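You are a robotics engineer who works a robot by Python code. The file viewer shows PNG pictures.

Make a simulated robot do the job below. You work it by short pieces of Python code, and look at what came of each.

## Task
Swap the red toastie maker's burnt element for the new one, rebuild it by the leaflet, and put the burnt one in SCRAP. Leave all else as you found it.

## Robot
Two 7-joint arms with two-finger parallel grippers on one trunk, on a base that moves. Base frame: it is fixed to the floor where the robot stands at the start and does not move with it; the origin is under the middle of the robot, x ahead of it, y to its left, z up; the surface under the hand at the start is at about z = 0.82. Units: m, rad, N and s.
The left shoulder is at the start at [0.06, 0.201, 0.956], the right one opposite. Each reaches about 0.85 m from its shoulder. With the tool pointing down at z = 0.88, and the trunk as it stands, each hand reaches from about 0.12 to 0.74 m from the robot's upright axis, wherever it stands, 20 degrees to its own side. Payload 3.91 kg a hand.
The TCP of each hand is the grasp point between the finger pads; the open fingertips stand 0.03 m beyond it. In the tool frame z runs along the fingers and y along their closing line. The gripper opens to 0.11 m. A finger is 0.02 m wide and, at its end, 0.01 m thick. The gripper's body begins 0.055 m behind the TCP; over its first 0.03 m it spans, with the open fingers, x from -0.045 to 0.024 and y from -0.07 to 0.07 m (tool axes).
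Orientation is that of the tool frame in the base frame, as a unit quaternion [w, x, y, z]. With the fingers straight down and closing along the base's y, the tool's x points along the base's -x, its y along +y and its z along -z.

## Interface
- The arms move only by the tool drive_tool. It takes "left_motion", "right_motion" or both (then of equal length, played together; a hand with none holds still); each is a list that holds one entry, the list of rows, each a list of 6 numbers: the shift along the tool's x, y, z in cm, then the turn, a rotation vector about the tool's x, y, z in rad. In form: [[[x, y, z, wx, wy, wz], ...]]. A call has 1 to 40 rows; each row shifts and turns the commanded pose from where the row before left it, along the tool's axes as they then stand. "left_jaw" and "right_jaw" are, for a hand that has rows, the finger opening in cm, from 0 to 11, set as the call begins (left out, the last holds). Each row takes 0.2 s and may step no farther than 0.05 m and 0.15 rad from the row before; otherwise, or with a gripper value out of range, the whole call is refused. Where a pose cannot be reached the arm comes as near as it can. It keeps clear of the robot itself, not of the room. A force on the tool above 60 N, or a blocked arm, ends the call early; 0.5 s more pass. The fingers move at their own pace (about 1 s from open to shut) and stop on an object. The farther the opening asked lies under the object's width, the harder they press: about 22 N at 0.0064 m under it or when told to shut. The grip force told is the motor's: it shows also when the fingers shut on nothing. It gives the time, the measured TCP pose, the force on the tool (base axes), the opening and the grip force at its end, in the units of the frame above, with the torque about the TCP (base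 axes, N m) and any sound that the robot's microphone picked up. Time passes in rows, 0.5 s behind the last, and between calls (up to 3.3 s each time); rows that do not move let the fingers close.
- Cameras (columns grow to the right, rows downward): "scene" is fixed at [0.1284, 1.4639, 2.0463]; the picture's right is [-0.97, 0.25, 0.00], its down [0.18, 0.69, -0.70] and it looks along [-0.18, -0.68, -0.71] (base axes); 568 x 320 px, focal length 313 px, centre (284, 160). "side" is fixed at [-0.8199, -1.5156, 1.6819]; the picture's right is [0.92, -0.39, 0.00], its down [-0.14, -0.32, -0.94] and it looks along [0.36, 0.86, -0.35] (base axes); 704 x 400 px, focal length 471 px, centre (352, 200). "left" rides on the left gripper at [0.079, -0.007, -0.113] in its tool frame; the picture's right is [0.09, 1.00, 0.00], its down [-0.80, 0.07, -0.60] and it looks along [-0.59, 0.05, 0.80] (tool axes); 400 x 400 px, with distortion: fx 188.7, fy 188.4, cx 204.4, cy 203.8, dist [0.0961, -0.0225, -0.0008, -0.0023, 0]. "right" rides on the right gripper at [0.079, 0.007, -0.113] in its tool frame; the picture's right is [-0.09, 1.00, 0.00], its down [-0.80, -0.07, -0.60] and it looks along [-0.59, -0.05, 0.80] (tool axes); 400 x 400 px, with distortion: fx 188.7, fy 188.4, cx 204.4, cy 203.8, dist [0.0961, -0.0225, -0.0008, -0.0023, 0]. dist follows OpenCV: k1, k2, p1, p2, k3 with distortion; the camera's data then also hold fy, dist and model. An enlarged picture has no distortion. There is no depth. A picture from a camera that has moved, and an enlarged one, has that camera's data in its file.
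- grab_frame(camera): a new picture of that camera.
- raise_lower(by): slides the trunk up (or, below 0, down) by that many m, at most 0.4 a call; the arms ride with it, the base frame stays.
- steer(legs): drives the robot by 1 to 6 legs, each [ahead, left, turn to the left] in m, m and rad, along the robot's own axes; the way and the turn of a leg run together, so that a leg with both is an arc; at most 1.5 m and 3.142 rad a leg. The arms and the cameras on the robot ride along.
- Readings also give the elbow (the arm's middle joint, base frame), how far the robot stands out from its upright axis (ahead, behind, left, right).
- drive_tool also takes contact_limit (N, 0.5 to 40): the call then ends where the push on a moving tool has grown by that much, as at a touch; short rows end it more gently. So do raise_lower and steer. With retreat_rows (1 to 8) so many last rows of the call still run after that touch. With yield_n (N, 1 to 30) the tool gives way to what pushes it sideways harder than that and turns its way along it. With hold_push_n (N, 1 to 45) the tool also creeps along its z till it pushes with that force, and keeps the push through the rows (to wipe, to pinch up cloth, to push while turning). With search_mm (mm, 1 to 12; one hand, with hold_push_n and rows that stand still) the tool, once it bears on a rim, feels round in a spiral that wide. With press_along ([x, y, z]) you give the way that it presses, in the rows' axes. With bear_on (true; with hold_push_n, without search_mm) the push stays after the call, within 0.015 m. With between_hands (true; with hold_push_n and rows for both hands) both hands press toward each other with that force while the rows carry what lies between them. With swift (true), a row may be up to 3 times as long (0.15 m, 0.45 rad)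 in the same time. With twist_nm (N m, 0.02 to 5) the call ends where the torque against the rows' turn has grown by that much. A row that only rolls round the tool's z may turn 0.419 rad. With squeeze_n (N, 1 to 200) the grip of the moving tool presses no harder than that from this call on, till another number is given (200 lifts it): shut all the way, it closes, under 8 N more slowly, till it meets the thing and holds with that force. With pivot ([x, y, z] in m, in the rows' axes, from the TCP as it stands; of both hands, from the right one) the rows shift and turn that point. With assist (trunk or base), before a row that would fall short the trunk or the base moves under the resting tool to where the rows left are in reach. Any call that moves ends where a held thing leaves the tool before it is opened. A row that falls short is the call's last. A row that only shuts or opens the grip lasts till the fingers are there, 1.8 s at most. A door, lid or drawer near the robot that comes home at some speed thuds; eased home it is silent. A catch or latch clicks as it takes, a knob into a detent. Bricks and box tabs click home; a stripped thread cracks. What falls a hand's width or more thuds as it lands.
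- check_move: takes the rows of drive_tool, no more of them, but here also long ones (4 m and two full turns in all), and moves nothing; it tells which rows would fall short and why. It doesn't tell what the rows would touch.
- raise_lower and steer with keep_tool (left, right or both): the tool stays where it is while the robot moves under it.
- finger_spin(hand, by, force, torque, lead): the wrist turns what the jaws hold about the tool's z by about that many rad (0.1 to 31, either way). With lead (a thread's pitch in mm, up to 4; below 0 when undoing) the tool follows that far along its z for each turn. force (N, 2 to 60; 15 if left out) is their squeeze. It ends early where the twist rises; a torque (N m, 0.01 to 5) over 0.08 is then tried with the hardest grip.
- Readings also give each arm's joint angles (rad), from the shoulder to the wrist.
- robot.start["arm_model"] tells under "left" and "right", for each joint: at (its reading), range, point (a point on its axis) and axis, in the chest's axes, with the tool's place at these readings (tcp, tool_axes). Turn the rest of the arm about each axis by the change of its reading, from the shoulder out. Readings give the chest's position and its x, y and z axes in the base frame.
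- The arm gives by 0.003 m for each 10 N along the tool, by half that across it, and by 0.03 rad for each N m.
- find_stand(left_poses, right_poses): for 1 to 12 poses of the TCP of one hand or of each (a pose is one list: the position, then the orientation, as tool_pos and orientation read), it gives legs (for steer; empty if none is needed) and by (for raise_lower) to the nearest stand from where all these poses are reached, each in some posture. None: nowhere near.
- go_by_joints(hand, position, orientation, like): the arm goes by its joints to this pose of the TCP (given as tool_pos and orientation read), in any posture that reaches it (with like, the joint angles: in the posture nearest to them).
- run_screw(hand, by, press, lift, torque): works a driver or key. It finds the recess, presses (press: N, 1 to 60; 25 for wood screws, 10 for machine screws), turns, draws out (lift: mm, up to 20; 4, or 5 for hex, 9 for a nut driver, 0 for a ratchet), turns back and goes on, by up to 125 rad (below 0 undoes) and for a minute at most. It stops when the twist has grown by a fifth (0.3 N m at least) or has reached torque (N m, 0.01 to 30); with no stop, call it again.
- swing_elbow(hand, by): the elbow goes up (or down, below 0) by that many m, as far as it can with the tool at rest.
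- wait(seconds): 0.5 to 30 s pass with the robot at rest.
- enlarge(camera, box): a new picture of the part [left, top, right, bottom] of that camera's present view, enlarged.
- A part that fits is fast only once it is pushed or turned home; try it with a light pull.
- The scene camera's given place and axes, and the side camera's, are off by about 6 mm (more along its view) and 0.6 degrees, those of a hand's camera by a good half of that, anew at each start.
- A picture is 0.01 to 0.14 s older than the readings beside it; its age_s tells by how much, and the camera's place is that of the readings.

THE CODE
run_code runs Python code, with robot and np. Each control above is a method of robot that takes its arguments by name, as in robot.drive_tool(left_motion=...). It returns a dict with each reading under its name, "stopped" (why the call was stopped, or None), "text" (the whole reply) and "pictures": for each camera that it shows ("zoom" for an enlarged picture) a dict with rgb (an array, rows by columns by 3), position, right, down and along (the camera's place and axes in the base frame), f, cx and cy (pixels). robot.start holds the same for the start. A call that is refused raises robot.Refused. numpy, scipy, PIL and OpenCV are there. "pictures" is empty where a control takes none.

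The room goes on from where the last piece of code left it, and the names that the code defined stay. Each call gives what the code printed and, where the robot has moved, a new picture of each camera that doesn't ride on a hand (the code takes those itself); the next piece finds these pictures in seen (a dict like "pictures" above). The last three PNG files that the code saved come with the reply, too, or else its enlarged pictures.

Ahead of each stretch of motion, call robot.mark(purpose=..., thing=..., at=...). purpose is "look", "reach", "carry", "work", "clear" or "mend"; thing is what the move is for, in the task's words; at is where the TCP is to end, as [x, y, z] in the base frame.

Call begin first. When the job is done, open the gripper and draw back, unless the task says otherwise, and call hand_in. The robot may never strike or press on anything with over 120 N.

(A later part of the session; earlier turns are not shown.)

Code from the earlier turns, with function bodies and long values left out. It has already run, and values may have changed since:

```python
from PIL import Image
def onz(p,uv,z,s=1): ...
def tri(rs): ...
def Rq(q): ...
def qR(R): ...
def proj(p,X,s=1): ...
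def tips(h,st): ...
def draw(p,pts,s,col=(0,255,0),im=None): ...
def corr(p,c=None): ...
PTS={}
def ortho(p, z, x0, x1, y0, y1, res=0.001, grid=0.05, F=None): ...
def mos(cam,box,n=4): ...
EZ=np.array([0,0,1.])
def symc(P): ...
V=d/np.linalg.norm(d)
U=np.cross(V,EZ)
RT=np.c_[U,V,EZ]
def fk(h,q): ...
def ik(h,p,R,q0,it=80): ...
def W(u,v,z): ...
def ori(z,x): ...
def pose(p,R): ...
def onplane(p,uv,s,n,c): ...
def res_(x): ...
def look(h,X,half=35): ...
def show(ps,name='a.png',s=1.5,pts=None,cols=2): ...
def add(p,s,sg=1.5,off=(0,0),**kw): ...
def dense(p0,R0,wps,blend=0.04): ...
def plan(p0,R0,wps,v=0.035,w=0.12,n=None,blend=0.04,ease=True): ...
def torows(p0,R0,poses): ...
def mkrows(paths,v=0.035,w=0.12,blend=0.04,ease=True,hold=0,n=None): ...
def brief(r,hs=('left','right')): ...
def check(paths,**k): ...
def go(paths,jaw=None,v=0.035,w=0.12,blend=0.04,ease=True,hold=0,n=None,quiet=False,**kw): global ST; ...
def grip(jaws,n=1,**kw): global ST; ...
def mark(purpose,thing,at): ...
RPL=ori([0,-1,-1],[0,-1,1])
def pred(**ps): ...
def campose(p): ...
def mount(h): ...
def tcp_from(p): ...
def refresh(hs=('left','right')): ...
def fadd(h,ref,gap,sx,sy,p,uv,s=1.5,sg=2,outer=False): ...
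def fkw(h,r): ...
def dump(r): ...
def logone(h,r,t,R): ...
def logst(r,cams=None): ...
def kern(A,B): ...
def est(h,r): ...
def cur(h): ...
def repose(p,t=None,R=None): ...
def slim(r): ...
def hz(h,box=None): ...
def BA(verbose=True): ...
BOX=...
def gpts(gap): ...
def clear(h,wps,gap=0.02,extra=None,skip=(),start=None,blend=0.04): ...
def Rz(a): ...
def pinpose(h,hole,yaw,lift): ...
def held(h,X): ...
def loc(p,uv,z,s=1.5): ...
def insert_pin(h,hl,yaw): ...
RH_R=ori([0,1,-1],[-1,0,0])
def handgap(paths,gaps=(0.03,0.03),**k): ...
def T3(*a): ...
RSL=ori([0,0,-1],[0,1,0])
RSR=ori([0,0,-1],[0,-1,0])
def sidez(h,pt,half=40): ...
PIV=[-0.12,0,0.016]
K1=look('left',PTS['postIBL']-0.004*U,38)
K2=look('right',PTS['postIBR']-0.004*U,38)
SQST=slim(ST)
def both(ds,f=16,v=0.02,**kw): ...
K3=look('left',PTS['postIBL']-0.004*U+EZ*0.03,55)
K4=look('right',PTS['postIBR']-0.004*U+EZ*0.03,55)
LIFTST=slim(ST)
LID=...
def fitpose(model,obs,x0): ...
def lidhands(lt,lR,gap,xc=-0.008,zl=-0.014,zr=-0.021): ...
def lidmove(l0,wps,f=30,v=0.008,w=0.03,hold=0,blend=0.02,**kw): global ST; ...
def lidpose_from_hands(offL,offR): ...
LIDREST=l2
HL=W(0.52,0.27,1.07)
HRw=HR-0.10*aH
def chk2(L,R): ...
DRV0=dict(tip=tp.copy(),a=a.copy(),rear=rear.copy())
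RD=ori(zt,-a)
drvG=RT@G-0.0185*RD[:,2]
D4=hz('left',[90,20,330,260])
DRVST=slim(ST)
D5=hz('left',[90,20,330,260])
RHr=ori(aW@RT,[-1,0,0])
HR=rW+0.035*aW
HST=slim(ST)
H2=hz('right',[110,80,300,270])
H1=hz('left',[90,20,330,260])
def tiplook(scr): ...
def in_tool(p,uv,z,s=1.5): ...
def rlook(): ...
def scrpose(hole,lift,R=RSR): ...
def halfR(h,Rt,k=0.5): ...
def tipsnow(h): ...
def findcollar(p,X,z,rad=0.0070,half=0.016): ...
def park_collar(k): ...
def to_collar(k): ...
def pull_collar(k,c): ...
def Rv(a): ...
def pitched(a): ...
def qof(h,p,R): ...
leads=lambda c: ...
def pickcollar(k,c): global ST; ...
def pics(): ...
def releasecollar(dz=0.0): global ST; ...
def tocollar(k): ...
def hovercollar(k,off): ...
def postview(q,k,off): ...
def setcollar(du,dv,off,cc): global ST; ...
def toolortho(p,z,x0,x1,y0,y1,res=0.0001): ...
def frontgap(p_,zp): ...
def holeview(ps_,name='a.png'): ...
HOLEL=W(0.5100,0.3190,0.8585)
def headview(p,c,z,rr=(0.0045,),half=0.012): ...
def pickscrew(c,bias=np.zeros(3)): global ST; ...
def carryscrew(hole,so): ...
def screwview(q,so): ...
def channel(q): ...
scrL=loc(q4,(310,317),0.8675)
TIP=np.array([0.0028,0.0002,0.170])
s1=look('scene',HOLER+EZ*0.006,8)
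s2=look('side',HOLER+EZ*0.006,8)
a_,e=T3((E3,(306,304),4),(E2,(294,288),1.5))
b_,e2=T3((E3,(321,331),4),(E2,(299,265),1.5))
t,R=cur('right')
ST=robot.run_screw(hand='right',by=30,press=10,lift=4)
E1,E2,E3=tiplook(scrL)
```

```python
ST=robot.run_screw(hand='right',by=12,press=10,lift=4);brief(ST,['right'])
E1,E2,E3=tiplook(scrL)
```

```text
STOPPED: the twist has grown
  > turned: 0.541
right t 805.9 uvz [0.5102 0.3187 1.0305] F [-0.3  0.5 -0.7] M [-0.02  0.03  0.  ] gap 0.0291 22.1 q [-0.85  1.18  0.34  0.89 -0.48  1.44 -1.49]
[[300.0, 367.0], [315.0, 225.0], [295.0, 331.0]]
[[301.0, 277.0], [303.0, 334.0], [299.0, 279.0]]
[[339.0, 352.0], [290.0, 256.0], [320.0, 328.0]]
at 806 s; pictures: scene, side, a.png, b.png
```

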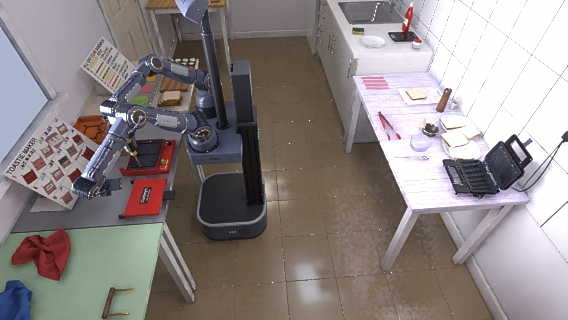

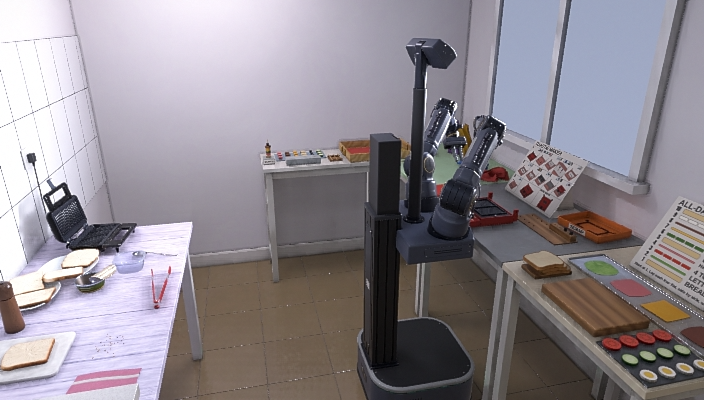

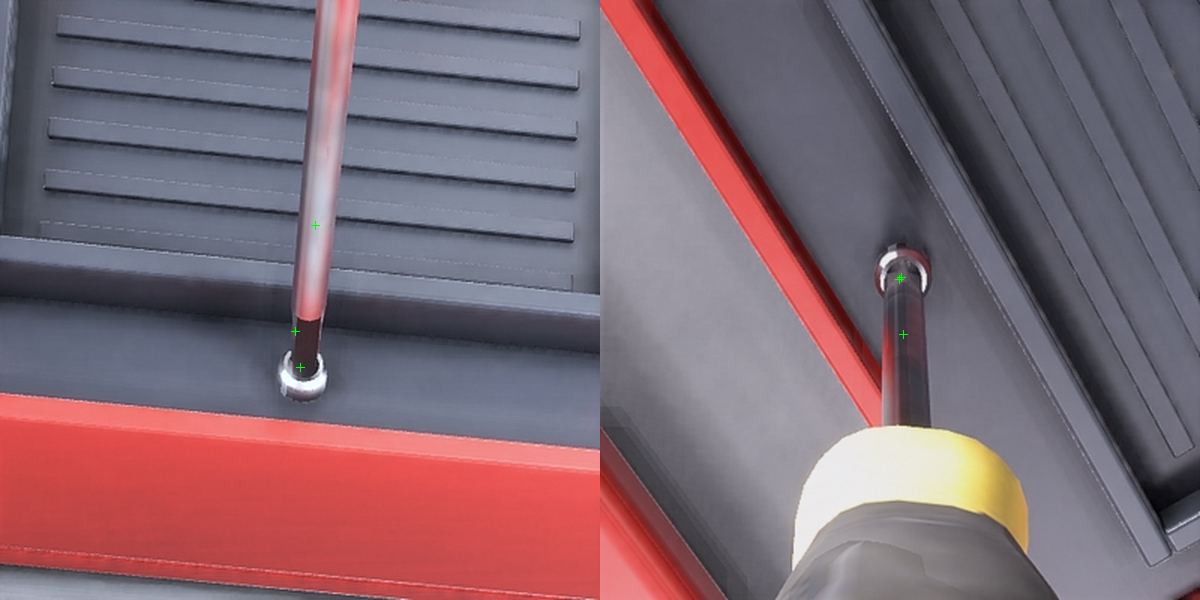

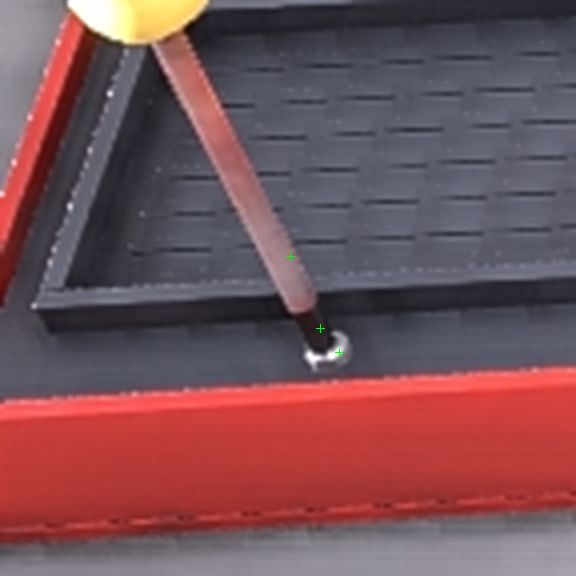

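```python
np.set_printoptions(suppress=True,precision=4)
print({k:(PTS[k]@RT).round(4) for k in PTS})
print('DRV0',[np.array(x)@RT for x in DRV0] if not isinstance(DRV0,dict) else {k:np.array(v)@RT for k,v in DRV0.items()})
print('drvG',drvG@RT,(RT.T@RD).round(3))
a_,b_=est('left',DRVST);print('DRVST',a_@RT,(RT.T@b_).round(3),DRVST['left_finger_gap'])
print('HL',HL@RT,'HR',HR@RT,'HRw',HRw@RT);print((RT.T@RHr).round(3));print((RT.T@RH_R).round(3))
for h in('left','right'):
    a_,b_=est(h,HST);print(h,a_@RT,(RT.T@b_).round(3),HST[h+'_joint angles'],HST[h+'_finger_gap'])
    a_,b_=est(h,H1['st']);print(h,'H1',a_@RT,(RT.T@b_).round(3),H1['st'][h+'_joint angles'])
t,R=cur('right');print(t@RT,(RT.T@R).round(3))
show([H1,H2,D4,D5],'a.png',pts=False)
```

```text
{'boardFL': array([0.7484, 0.1739, 0.8246]), 'green': array([0.4132, 0.2747, 0.868 ]), 'h1': array([ 0.7256, -0.1147,  0.8514]), 'h4': array([ 0.7257, -0.0107,  0.8514]), 'knob': array([0.4057, 0.1373, 0.8714]), 'leafBL': array([0.7986, 0.5271, 0.8237]), 'leafBR': array([0.7863, 0.1069, 0.8242]), 'lidRF': array([0.4334, 0.105 , 0.8963]), 'pegF1': array([0.7259, 0.0465, 0.8293]), 'pegF4': array([0.725 , 0.1545, 0.8292]), 'pegN1': array([0.6614, 0.0463, 0.8292]), 'pegN4': array([0.6611, 0.154 , 0.8293]), 'red': array([0.4129, 0.3141, 0.8681]), 'ringA': array([0.4396, 0.018 , 0.8228]), 'ringB': array([0.5356, 0.0169, 0.8228]), 'ringC': array([ 0.4379, -0.1321,  0.8229]), 'scrR': array([0.5134, 0.1108, 0.8612]), 'tray1': array([ 0.8202, -0.1678,  0.8531]), 'tray2': array([ 0.9976, -0.1422,  0.8562]), 'tray3': array([0.7893, 0.0583, 0.8546]), 'postOFL': array([0.5952, 0.3361, 0.8872]), 'postOFR': array([0.5957, 0.0975, 0.8872]), 'postOBL': array([0.6151, 0.3362, 0.8872]), 'postOBR': array([0.6156, 0.0975, 0.8873]), 'postIFL':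 array([0.5953, 0.3265, 0.8872]), 'postIFR': array([0.5958, 0.1072, 0.8872]), 'postIBL': array([0.6151, 0.3266, 0.8872]), 'postIBR': array([0.6155, 0.107 , 0.8872]), 'postBotL': array([0.6149, 0.3361, 0.8316]), 'postBotR': array([0.6154, 0.0975, 0.8316]), 'pinEndL': array([0.605 , 0.3515, 0.8771]), 'pinEndR': array([0.6055, 0.0819, 0.8771]), 'wallBBL': array([0.5935, 0.3362, 0.8243]), 'wallBBR': array([0.594 , 0.0974, 0.8243]), 'screwL': array([0.5144, 0.3197, 0.8613]), 'screwR': array([0.5148, 0.1136, 0.8613]), 'knIBL': array([0.6151, 0.3135, 0.8871]), 'knIBR': array([0.6153, 0.12  , 0.8871]), 'wallFL': array([0.432 , 0.3374, 0.8662]), 'wallFR': array([0.4325, 0.0953, 0.8662]), 'labFL': array([0.4941, 0.2667, 0.8965]), 'labFR': array([0.4942, 0.1665, 0.8965]), 'labBL': array([0.5338, 0.2665, 0.8966]), 'labBR': array([0.534 , 0.1667, 0.8966]), 'h2': array([ 0.7258, -0.0786,  0.8515]), 'h3': array([ 0.7256, -0.0426,  0.8514]), 'pegF2': array([0.7255, 0.0825, 0.8292]), 'pegF3': array([0.7252, 0.1186, 0.8292]), 'pegN2': array([0.6614, 0.0823, 0.8292]), 'pegN3': array([0.661 , 0.1181, 0.8293]), 'ringD': array([ 0.5342, -0.1336,  0.8228]), 'holeL': array([0.6051, 0.3362, 0.8773]), 'holeR': array([0.6058, 0.0975, 0.8769])}
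DRV0 {'tip': array([0.6492, 0.6281, 0.8259]), 'a': array([ 0.9505,  0.304 , -0.0639]), 'rear': array([0.4539, 0.5656, 0.839 ])}
drvG [0.6077 0.4866 0.8535] [[-0.989 -0.134 -0.063]
 [-0.134  0.991 -0.009]
 [ 0.064 -0.    -0.998]]
DRVST [0.6072 0.4884 0.8545] [[-0.989 -0.135 -0.062]
 [-0.135  0.991 -0.007]
 [ 0.062  0.002 -0.998]] 0.0323
HL [0.52 0.27 1.07] HR [0.5219 0.2361 1.0738] HRw [0.52   0.1671 1.1467]
[[-1.     0.     0.004]
 [ 0.003  0.705  0.71 ]
 [-0.003  0.71  -0.705]]
[[-1.     0.     0.   ]
 [-0.     0.707  0.707]
 [ 0.     0.707 -0.707]]
left [0.5217 0.2689 1.0682] [[-0.004 -1.    -0.002]
 [-0.709  0.004 -0.705]
 [ 0.705 -0.001 -0.709]] [-0.613, 0.386, -1.136, 1.855, 0.726, 1.428, 0.812] 0.0323
left H1 [0.5215 0.2682 1.0684] [[-0.004 -1.    -0.004]
 [-0.708  0.006 -0.706]
 [ 0.706 -0.    -0.708]] [-0.613, 0.386, -1.134, 1.855, 0.726, 1.429, 0.813]
right [0.5226 0.2359 1.0746] [[-1.     0.007  0.005]
 [ 0.008  0.704  0.711]
 [ 0.001  0.711 -0.704]] [-0.604, 0.649, 0.12, 1.695, 0.501, 0.567, 0.298] 0.0291
right H1 [0.5227 0.2356 1.0733] [[-1.     0.008  0.005]
 [ 0.009  0.705  0.709]
 [ 0.003  0.709 -0.706]] [-0.604, 0.651, 0.119, 1.695, 0.499, 0.567, 0.3]
[0.5089 0.3197 1.0302] [[ 0.894 -0.448 -0.018]
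 [-0.448 -0.894  0.005]
 [-0.019  0.004 -1.   ]]
at 806 s; pictures: a.png
```

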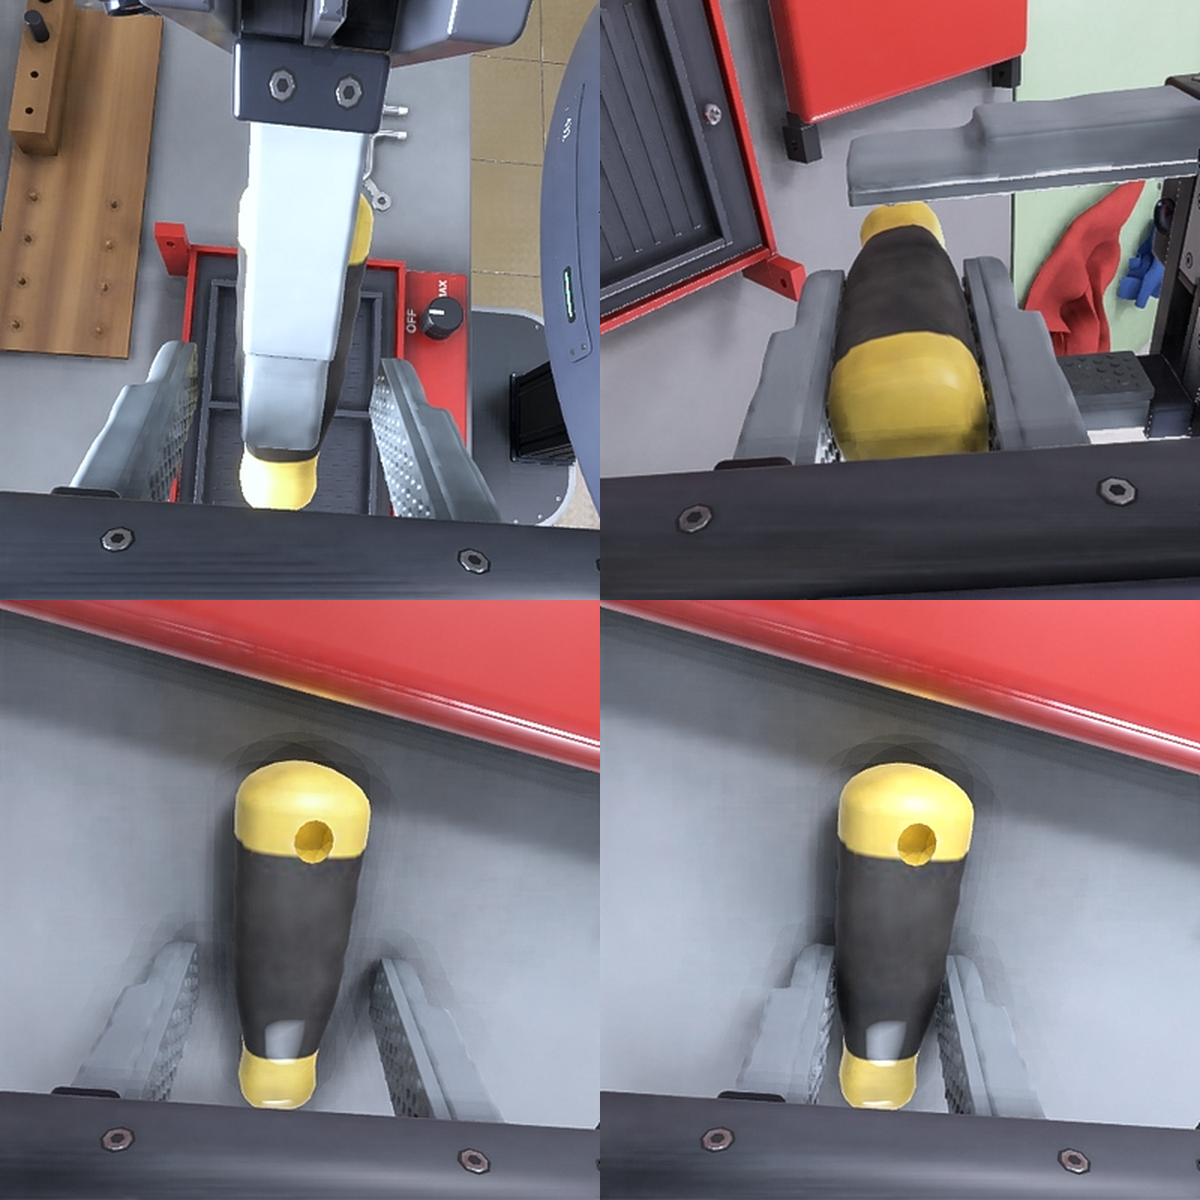

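```python
X=held('right',[0,0,0.0])[0]
a=look('scene',X,14);b=hz('right',[95,95,305,305]) 
b2=hz('right',[85,60,335,310])
show([a],'b.png',s=4,pts=False);show([b2,H2],'a.png',pts=False)
s0=dict(robot.start['pictures']['scene']);s0['cam']='scene'
pts=np.array([DRV0['rear'],DRV0['tip']])
uv=proj(corr(s0),pts);print(uv)
im=Image.fromarray(draw(corr(s0),pts,8)).crop((int(uv[:,0].min()*8)-150,int(uv[:,1].min()*8)-150,int(uv[:,0].max()*8)+150,int(uv[:,1].max()*8)+150));im.save('c.png')
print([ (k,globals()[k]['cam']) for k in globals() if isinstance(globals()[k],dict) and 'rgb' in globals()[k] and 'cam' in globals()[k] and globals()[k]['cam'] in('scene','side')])
```

```text
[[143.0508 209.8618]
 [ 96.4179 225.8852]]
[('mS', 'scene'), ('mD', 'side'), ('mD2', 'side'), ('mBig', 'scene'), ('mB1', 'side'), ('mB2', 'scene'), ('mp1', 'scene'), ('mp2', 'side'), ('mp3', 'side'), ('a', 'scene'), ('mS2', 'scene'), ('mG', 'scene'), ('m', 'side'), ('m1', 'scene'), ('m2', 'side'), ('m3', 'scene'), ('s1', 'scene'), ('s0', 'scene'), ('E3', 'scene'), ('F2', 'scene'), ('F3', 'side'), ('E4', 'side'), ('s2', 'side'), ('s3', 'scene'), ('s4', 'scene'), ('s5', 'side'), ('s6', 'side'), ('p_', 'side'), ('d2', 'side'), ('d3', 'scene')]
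at 806 s; pictures: b.png, a.png, c.png
```

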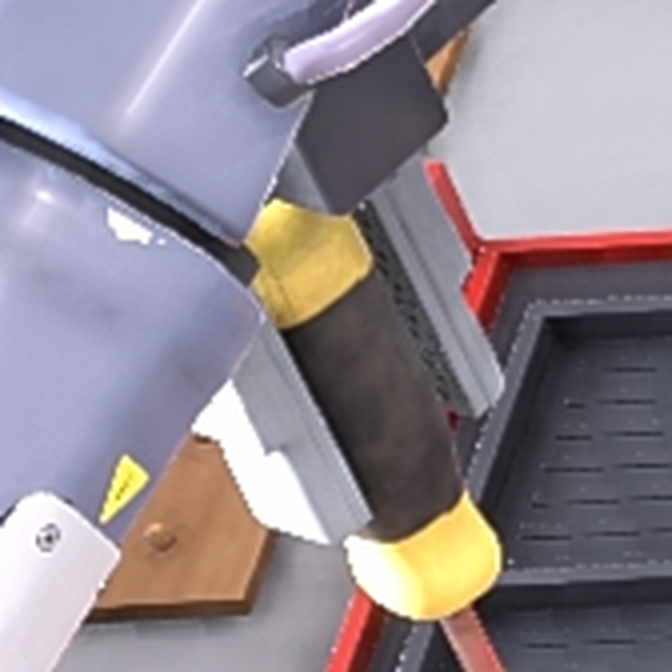

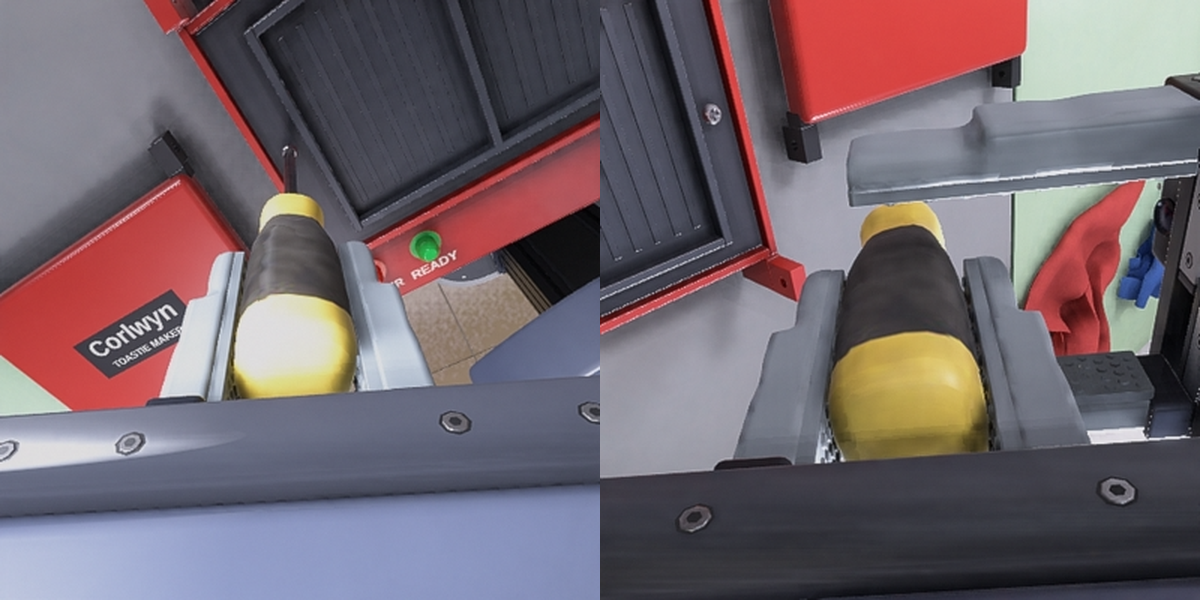

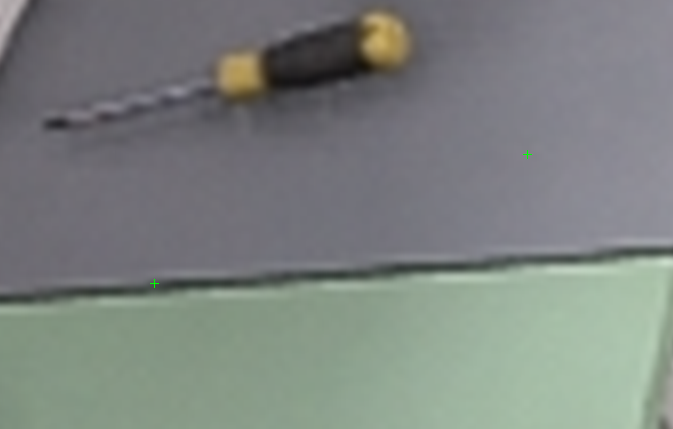

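```python
print(DRV0)
print('start rear',loc(s0,(1029,1570),0.839,8)@RT,'tip',loc(s0,(666,1653),0.826,8)@RT)
tl,Rl_=cur('left');tr,Rr0=cur('right')
Lh,RLh=est('left',HST);Rh_,RRh=est('right',HST)
# left waits backed off along its tool z by 6 cm
Lw=Lh-RPL[:,2]*0.06
paths={'right':[(tr+EZ*0.05,Rr0,0.02),(W(0.515,0.27,1.10),halfR('right',RH_R)),(Rh_,RH_R)],'left':[(W(0.52,0.42,1.12),RPL),(Lw+V*0.03,RPL)]}
check(paths,v=0.03,w=0.14)
handgap(paths,gaps=(0.056,0.03))
n=20
for p_,R_ in plan(*cur('right'),paths['right'],n=n): print(((p_+R_@TIP)@RT).round(3),end=' ')
print()
for p_,R_ in plan(*cur('left'),paths['left'],n=n): print((p_@RT).round(3),end=' ')
```

```text
{'tip': array([0.7485, 0.5057, 0.8259]), 'a': array([ 0.9889,  0.1342, -0.0639]), 'rear': array([0.5452, 0.4781, 0.839 ])}
start rear [0.5444 0.4759 0.839 ] tip [0.7498 0.5113 0.826 ]
{'right': 23, 'left': 23}
every row is in reach
hand gap mm [150, 145, 147, 147, 148, 151, 156, 160, 159, 153, 147, 141, 132, 122, 111, 99, 87, 76, 66, 59, 55, 53, 51, 50, 50, 50]
[0.508 0.319 0.872] [0.509 0.315 0.906] [0.499 0.314 0.911] [0.49  0.314 0.916] [0.482 0.315 0.92 ] [0.475 0.316 0.925] [0.469 0.318 0.93 ] [0.465 0.322 0.934] [0.462 0.326 0.939] [0.461 0.33  0.943] [0.462 0.335 0.947] [0.464 0.34  0.95 ] [0.468 0.345 0.953] [0.474 0.349 0.954] [0.481 0.353 0.955] [0.489 0.356 0.956] [0.498 0.357 0.956] [0.509 0.358 0.956] [0.517 0.357 0.955] [0.52  0.356 0.955] 
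[0.517 0.55  1.019] [0.517 0.547 1.022] [0.517 0.542 1.026] [0.517 0.534 1.032] [0.518 0.525 1.039] [0.518 0.513 1.048] [0.518 0.499 1.059] [0.519 0.484 1.07 ] [0.519 0.47  1.081] [0.519 0.456 1.092] [0.52  0.441 1.103] [0.52  0.425 1.111] [0.52  0.407 1.115] [0.521 0.39  1.116] [0.521 0.375 1.115] [0.521 0.363 1.113] [0.521 0.353 1.112] [0.522 0.347 1.111] [0.522 0.343 1.111] [0.522 0.341 1.111]
at 806 s; pictures: scene, side
```

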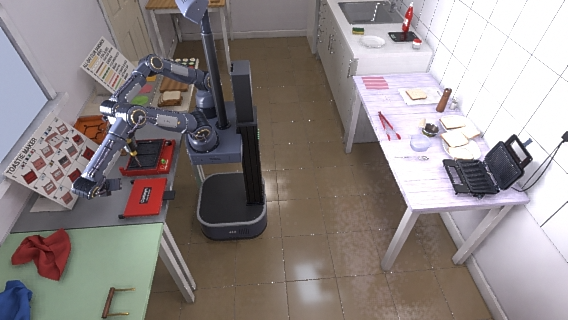

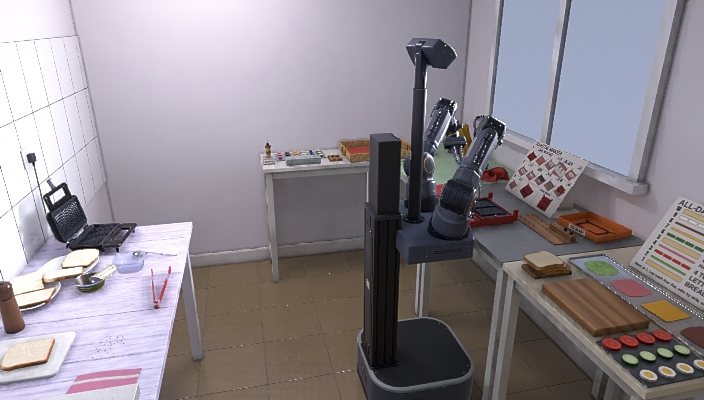

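```python
Lw=Lh-RPL[:,2]*0.065
paths['left']=[(W(0.52,0.42,1.12),RPL),(Lw,RPL)]
paths['right']=[(tr+EZ*0.05,Rr0,0.012),(W(0.515,0.27,1.10),halfR('right',RH_R)),(Rh_,RH_R)]
handgap(paths,gaps=(0.056,0.03))
mark('carry','screwdriver',Rh_)
go(paths,jaw={'left':5.6},v=0.03,w=0.13,hold=1)
a=hz('left',[85,60,335,310]);b=hz('right',[85,60,335,310])
show([a,b],'a.png',pts=False)
for h in('left','right'): print(h,(cur(h)[0]-est(h,HST)[0])@RT*1000)
s1=look('scene',HOLEL+EZ*0.006,8);show([s1],'c.png',s=6,pts=False)
```

```text
hand gap mm [150, 144, 144, 144, 146, 149, 153, 157, 152, 146, 139, 132, 122, 110, 96, 83, 70, 57, 47, 41, 38, 36, 35, 33, 33, 33]
  > left joints allow a turn about the tool's z of: [4.014, -2.443]
  > right joints allow a turn about the tool's z of: [3.142, -4.538]
right t 811.4 uvz [0.5234 0.2348 1.0755] F [ 0.1  0.6 -0.1] M [-0.05 -0.03  0.01] gap 0.0291 21.9 q [-0.58  0.65  0.15  1.69  0.46  0.57  0.33]
left t 811.4 uvz [0.5241 0.3143 1.1156] F [-0.3  0.2  0.3] M [ 0.01 -0.02 -0.03] gap 0.0562 0.1 q [-0.17  0.2  -0.62  1.7   0.51  1.5   1.02]
   err mm [-0.3 -1.1  1.3] mrad [ 2.4 -4.7 -2.4]
   err mm [ 1.6 -0.9  1.4] mrad [-5.  -3.9 -2. ]
left [ 1.519  44.9796 47.4573]
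right [-0.335  -1.1301  1.3555]
at 811 s; pictures: scene, side, a.png, c.png
```

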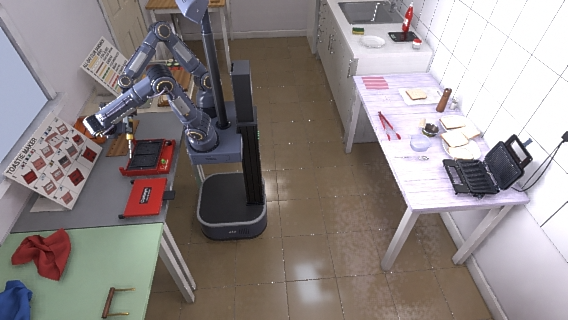

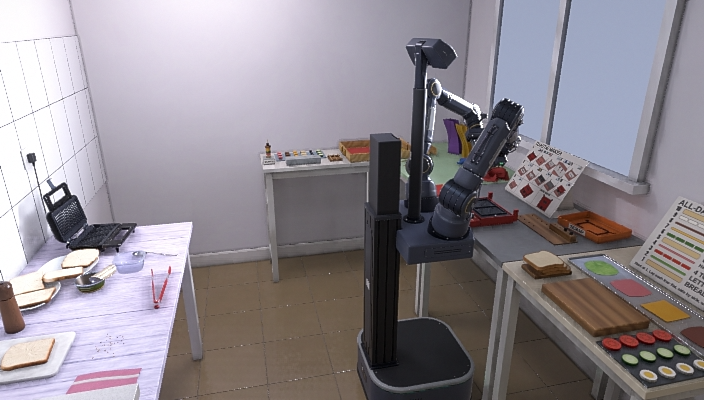

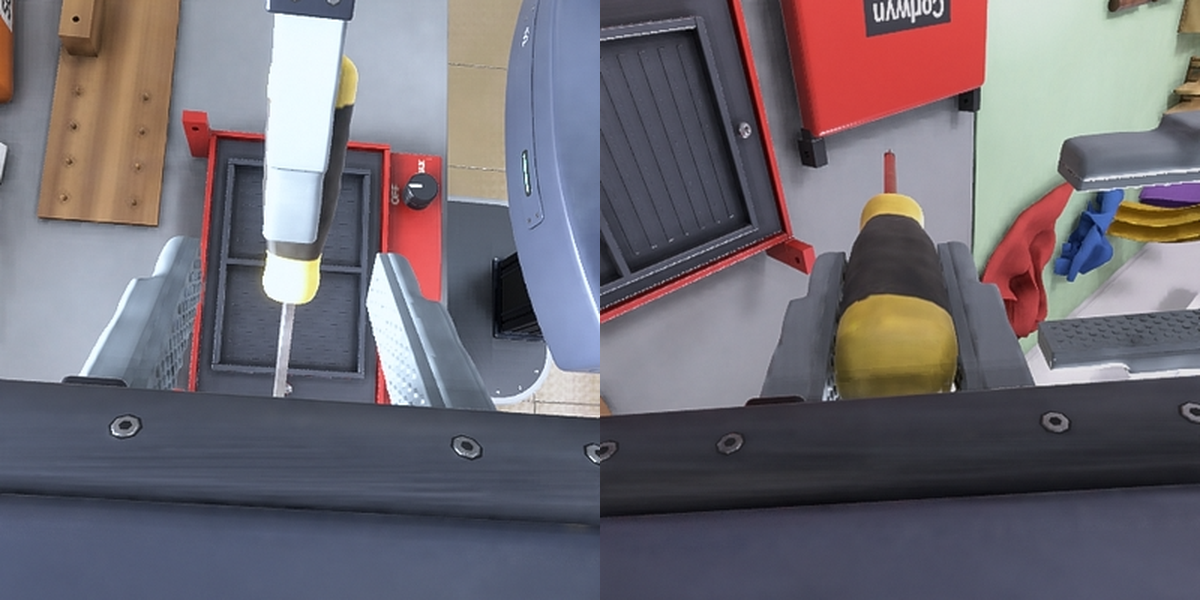

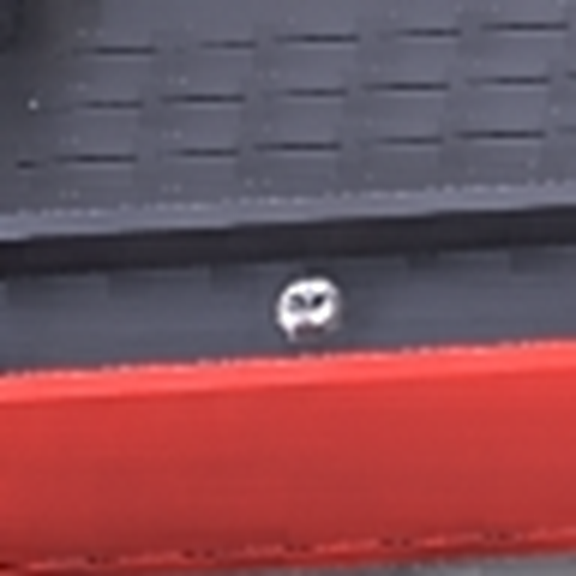

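```python
g=Lh+(cur('right')[0]-Rh_)-U*0.002-RH_R[:,2]*0.002
mark('reach','screwdriver',g)
go({'left':[(g,RPL)]},v=0.02)
a=hz('left',[85,85,315,315])
grip({'left':0.0},squeeze_n=200,n=2)
b=hz('left',[85,85,315,315])
show([a,b,H1,hz('right',[85,60,335,310])],'a.png',pts=False)
```

```text
> left joints allow a turn about the tool's z of: [4.014, -2.094]
left t 813.0 uvz [0.5192 0.2651 1.07  ] F [0.4 0.3 0.5] M [-0.03 -0.01 -0.02] gap 0.0562 0.1 q [-0.22  0.22 -0.58  1.87  0.55  1.29  1.  ]
   err mm [-0.5 -0.4 -0.3] mrad [ 2.2 -2.7  7.4]
  > left_mean force: [-0.21, 0.17, 0.36]
  > right_mean force: [0.16, -0.29, -1.32]
  > left joints allow a turn about the tool's z of: [4.014, -2.094]
left t 814.0 uvz [0.5193 0.265  1.0697] F [-0.2 -0.4  2.3] M [0.01 0.01 0.  ] gap 0.0323 22.7 q [-0.21  0.22 -0.58  1.87  0.55  1.3   1.  ]
at 814 s; pictures: scene, side, a.png
```

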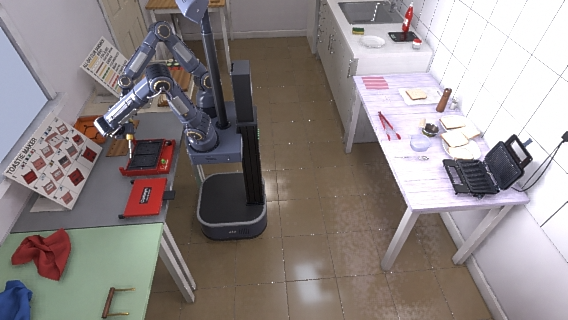

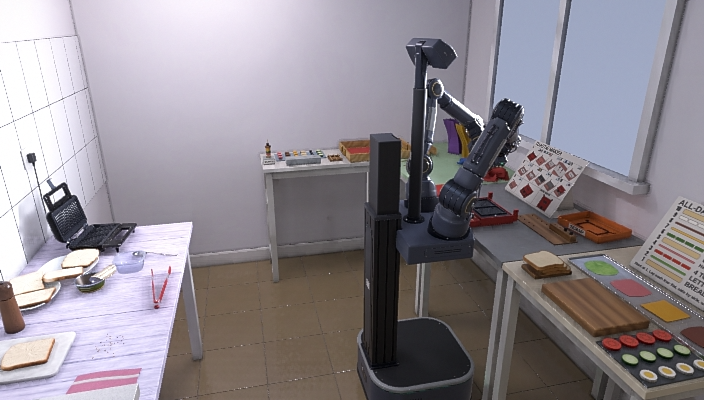

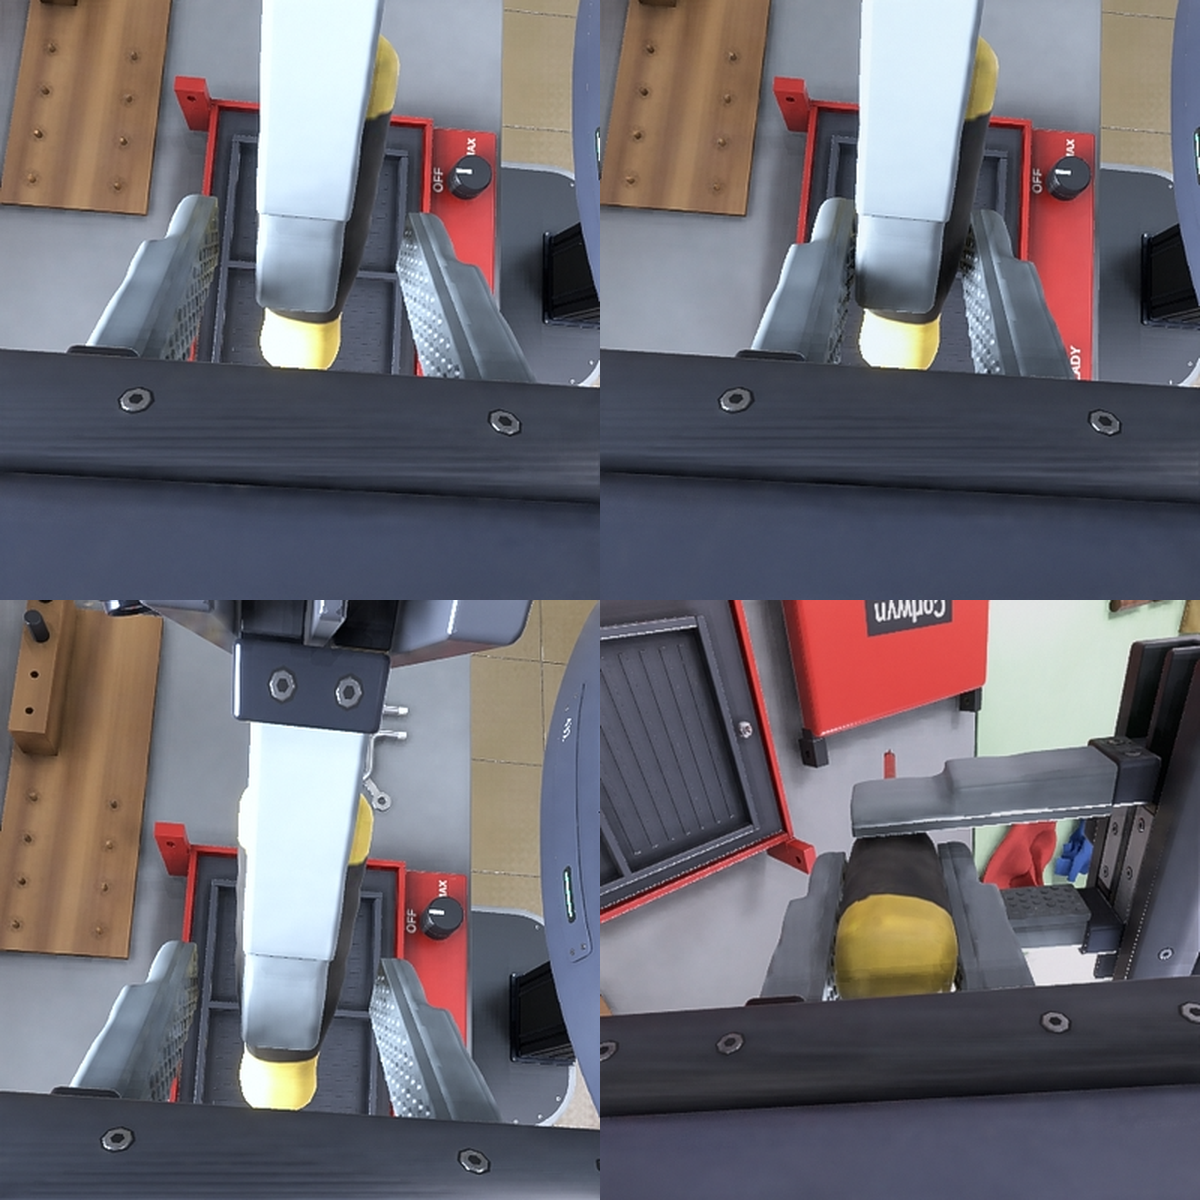

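```python
tr,Rr0=cur('right')
mark('clear','screwdriver',tr-Rr0[:,2]*0.09)
ST=robot.drive_tool(right_motion=[[[0]*6]*2],right_jaw=4.6)
go({'right':[(tr-Rr0[:,2]*0.09,None)]},v=0.025)
b=hz('left',[60,20,340,300]);c=hz('right',[85,60,335,310])
show([b,D5,c],'a.png',pts=False)
print(LID,PIV)
print(LIDREST if not isinstance(LIDREST,dict) else LIDREST.keys())
```

```text
> right joints allow a turn about the tool's z of: [2.967, -4.538]
right t 816.6 uvz [0.5204 0.1712 1.1375] F [-0.3 -0.2 -0.1] M [ 0.    0.   -0.03] gap 0.0461 0.0 q [-0.52  0.44  0.13  1.71  0.43  0.78  0.35]
   err mm [-1.1  0.1 -0.1] mrad 
{'labFL': (-0.02, 0.0495, 0), 'labBL': (0.02, 0.0495, 0), 'labFR': (-0.02, -0.0495, 0), 'labBR': (0.02, -0.0495, 0), 'knHoleR': (0.0905, -0.1095, -0.0185), 'knHoleL': (0.0905, 0.1095, -0.0185), 'knOBR': (0.1005, -0.1095, -0.008), 'knOBL': (0.1005, 0.1095, -0.008), 'knOBRb': (0.1005, -0.1095, -0.029), 'hBR': (-0.0805, -0.025, -0.004), 'hBL': (-0.0805, 0.025, -0.004), 'hFR': (-0.134, -0.025, -0.005), 'hFL': (-0.134, 0.025, -0.005), 'cFL': (-0.078, 0.108, -0.002), 'cBL': (0.078, 0.108, -0.002), 'cFR': (-0.078, -0.108, -0.002), 'cBR': (0.078, -0.108, -0.002)} [-0.12, 0, 0.016]
(array([0.5303, 0.4055, 0.8557]), array([[ 0.9847,  0.1741, -0.0002],
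       [-0.1741,  0.9847, -0.001 ],
       [ 0.    ,  0.001 ,  1.    ]]))
at 817 s; pictures: scene, side, a.png
```

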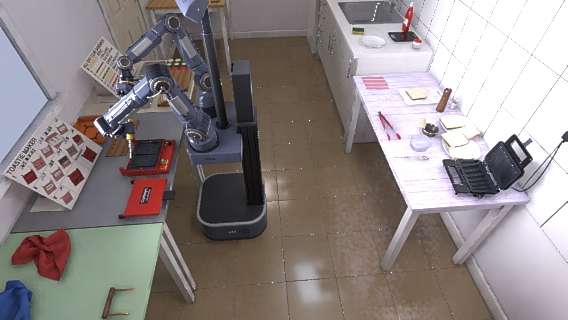

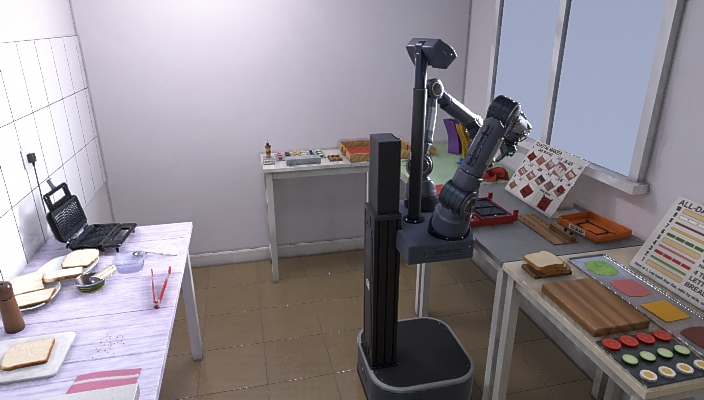

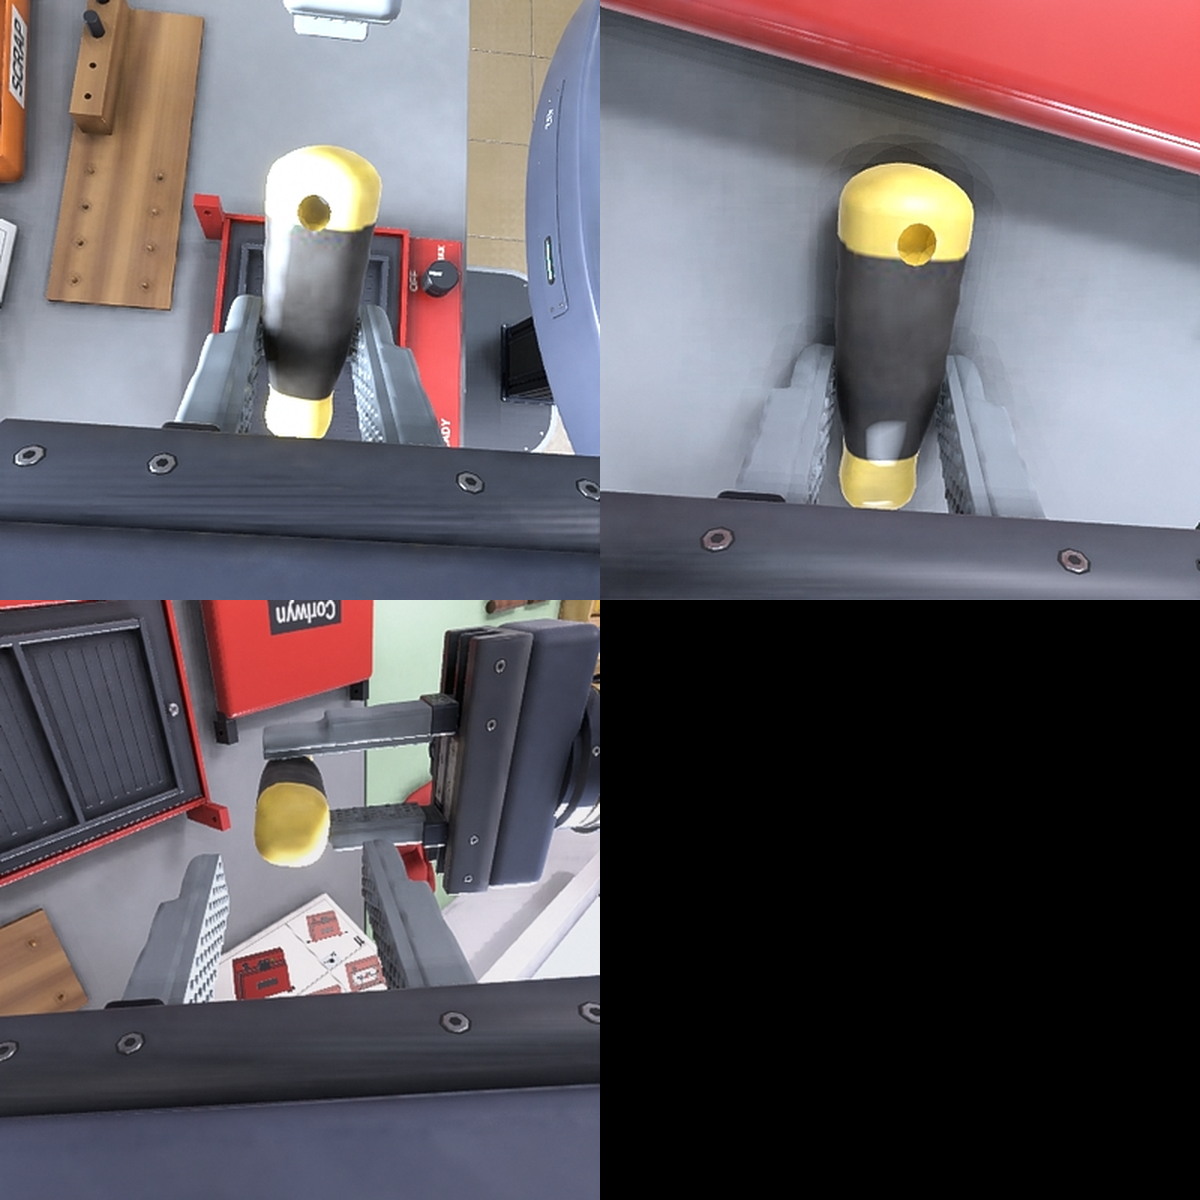

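```python
pd,Rd=est('left',DRVST)
Rd2=Rz(1.5)@RD
gd=pd+U*0.006+V*0.001
drv=np.array([(W(*DRV0['rear'])+(W(*DRV0['tip'])-W(*DRV0['rear']))*k-pd)@Rd for k in np.linspace(0,1,8)])
print(drv[[0,-1]])
tl,Rl_=cur('left');tr,Rr0=cur('right')
paths={'left':[(W(0.57,0.40,1.03),halfR('left',Rd2,0.6)),(gd+EZ*0.08,Rd2),(gd+EZ*0.012,Rd2)],'right':[(W(0.49,0.17,1.10),halfR('right',RSR)),(W(0.455,0.23,1.01),RSR)]}
BOX['tub']=([0.376,0.096,0.82],[0.592,0.337,0.869])
clear('left',paths['left'],0.032,extra=drv)
clear('right',paths['right'],0.09)
handgap(paths,gaps=(0.032,0.09))
check(paths,v=0.03)
print((RT.T@RSL).round(2))
for h in('left','right'):
    a_,b_=est(h,SQST);print(h,a_@RT,SQST[h+'_finger_gap'],SQST[h+'_joint angles'],np.array(SQST[h+'_ft_force'])@RT)
    a_,b_=est(h,LIFTST);print(h,a_@RT,LIFTST[h+'_finger_gap'],np.array(LIFTST[h+'_ft_force'])@RT)
show([K1,K2,K3,K4],'a.png',pts=False)
```

```text
[[ 0.0617 -0.0018  0.0194]
 [-0.1438 -0.002   0.0198]]
left clear mm {('fing', 'table'): 15, ('held', 'table'): 17, ('held', 'lid'): 19}
right clear mm {}
hand gap mm [56, 63, 74, 87, 100, 108, 117, 127, 139, 154, 169, 183, 194, 191, 189, 180, 177]
{'left': 18, 'right': 18}
every row is in reach
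[[ 0.  1.  0.]
 [ 1.  0.  0.]
 [ 0.  0. -1.]]
left [0.506  0.3344 0.9017] 0.0896 [-0.251, 0.157, -0.349, 1.983, -0.363, 1.005, -1.463] [-1.2103 14.9166  1.    ]
left [0.5059 0.3348 0.9454] 0.0896 [ 1.356  16.4864 -3.9   ]
right [0.5062 0.0969 0.9022] 0.0907 [-0.73, 0.628, 0.002, 1.707, -0.305, 1.072, -0.663] [ -3.0417 -15.5653   4.3   ]
right [0.5063 0.0974 0.9446] 0.0907 [ -0.9331 -16.0056  -4.3   ]
at 817 s; pictures: scene, side, a.png
```

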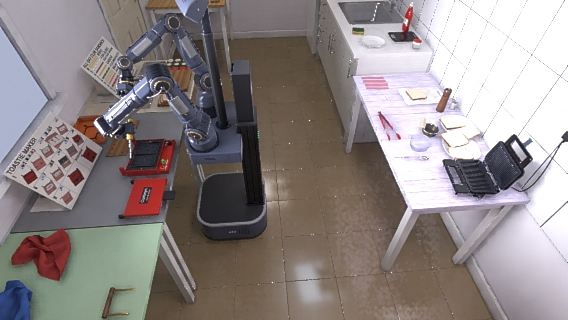

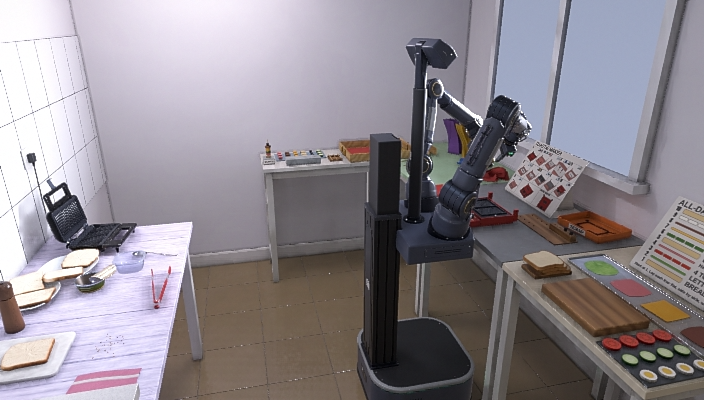

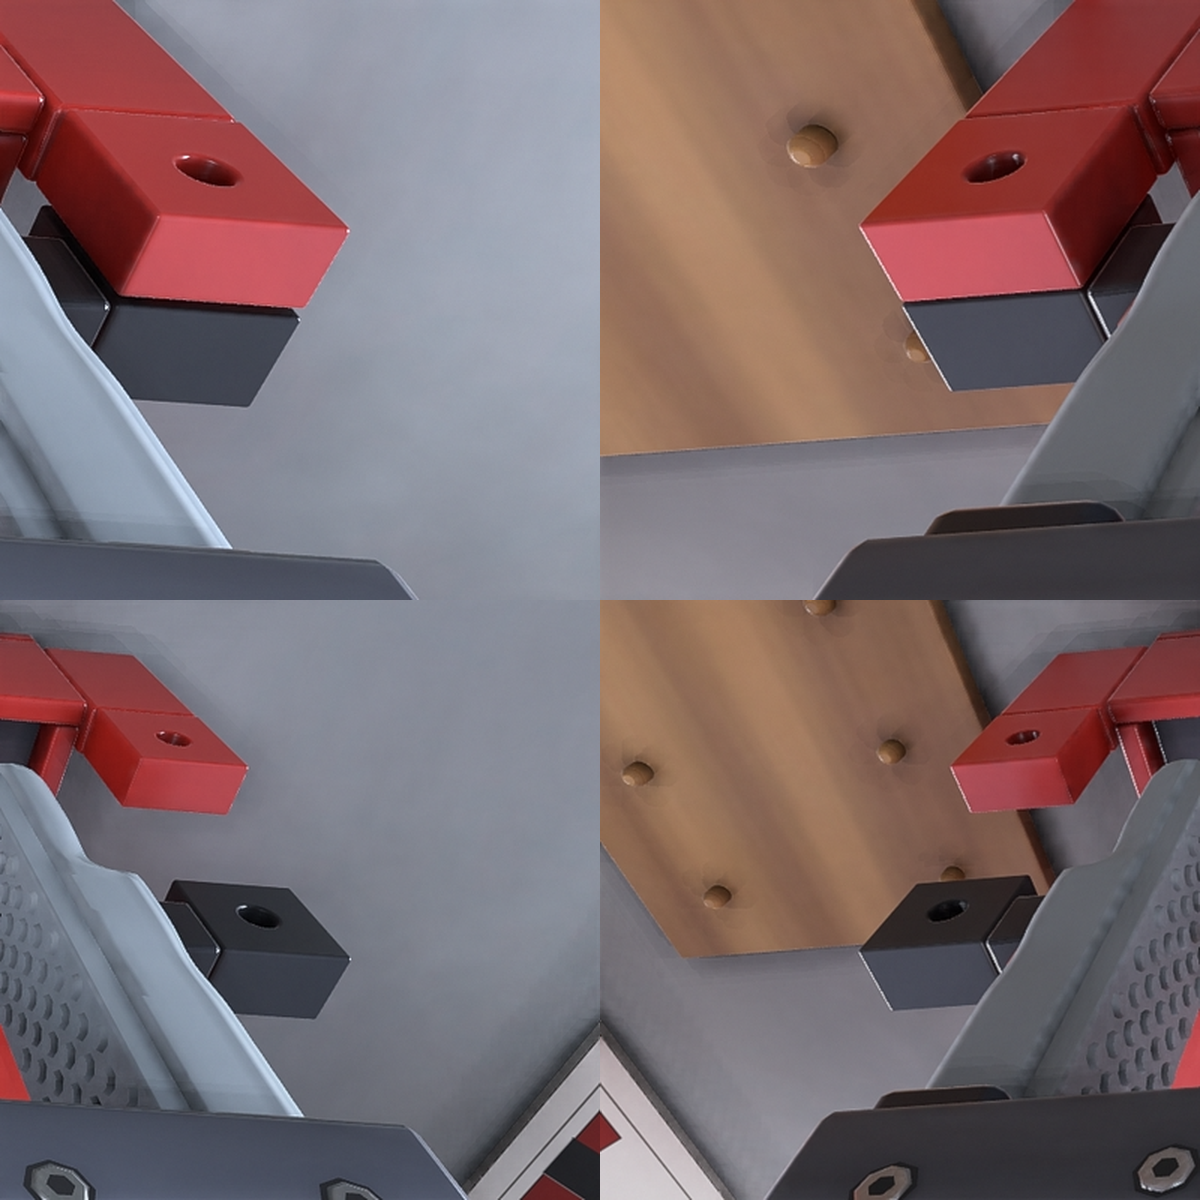

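```python
mark('carry','screwdriver',gd)
go(paths,jaw={'right':9.0},v=0.03,w=0.12)
b=hz('left',[60,20,340,300])
go({'left':[(gd-EZ*0.004,Rd2)]},v=0.003,ease=False,contact_limit=2.5)
c=hz('left',[60,20,340,300])
show([b,c],'a.png',pts=False)
a=look('scene',gd+U*0.04,36);show([a],'c.png',s=1.6,pts=False)
```

```text
> left joints allow a turn about the tool's z of: [3.142, -1.745]
  > right joints allow a turn about the tool's z of: [4.189, -2.967]
left t 820.8 uvz [0.6149 0.4915 0.8662] F [ 0.3 -0.1  0.2] M [-0.02 -0.01 -0.02] gap 0.0323 22.8 q [ 0.19  0.79 -0.47  1.41 -0.    0.88 -0.33]
right t 820.8 uvz [0.4576 0.2278 1.0091] F [-0.3 -0.6 -0.1] M [0.03 0.01 0.  ] gap 0.0902 0.1 q [-0.86  0.87  0.2   1.48 -0.37  1.13 -0.35]
   err mm [ 1.6  2.1 -0.3] mrad [2.4 3.5 1.2]
   err mm [ 1.4 -1.4 -1.1] mrad [-0.6 -2.3  0.4]
STOPPED: stopped in row 6 (left hand): the force on the tool changed by as much as was asked; the commanded pose now lies on the row's line, as far along as the tool got
  > left joints allow a turn about the tool's z of: [3.142, -1.571]
  > stopped in row 6 (left hand): the force on the tool changed by as much as was asked; the commanded pose now lies on the row's line, as far along as the tool got
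left t 822.8 uvz [0.6132 0.4896 0.8533] F [0.1 0.1 0.4] M [ 0.03  0.05 -0.05] gap 0.0323 21.9 q [ 0.18  0.81 -0.49  1.42  0.03  0.85 -0.36]
   err mm [0.6 0.1 3.3] mrad [ 2.1 -4.  -7.4]
at 823 s; pictures: scene, side, a.png, c.png
```

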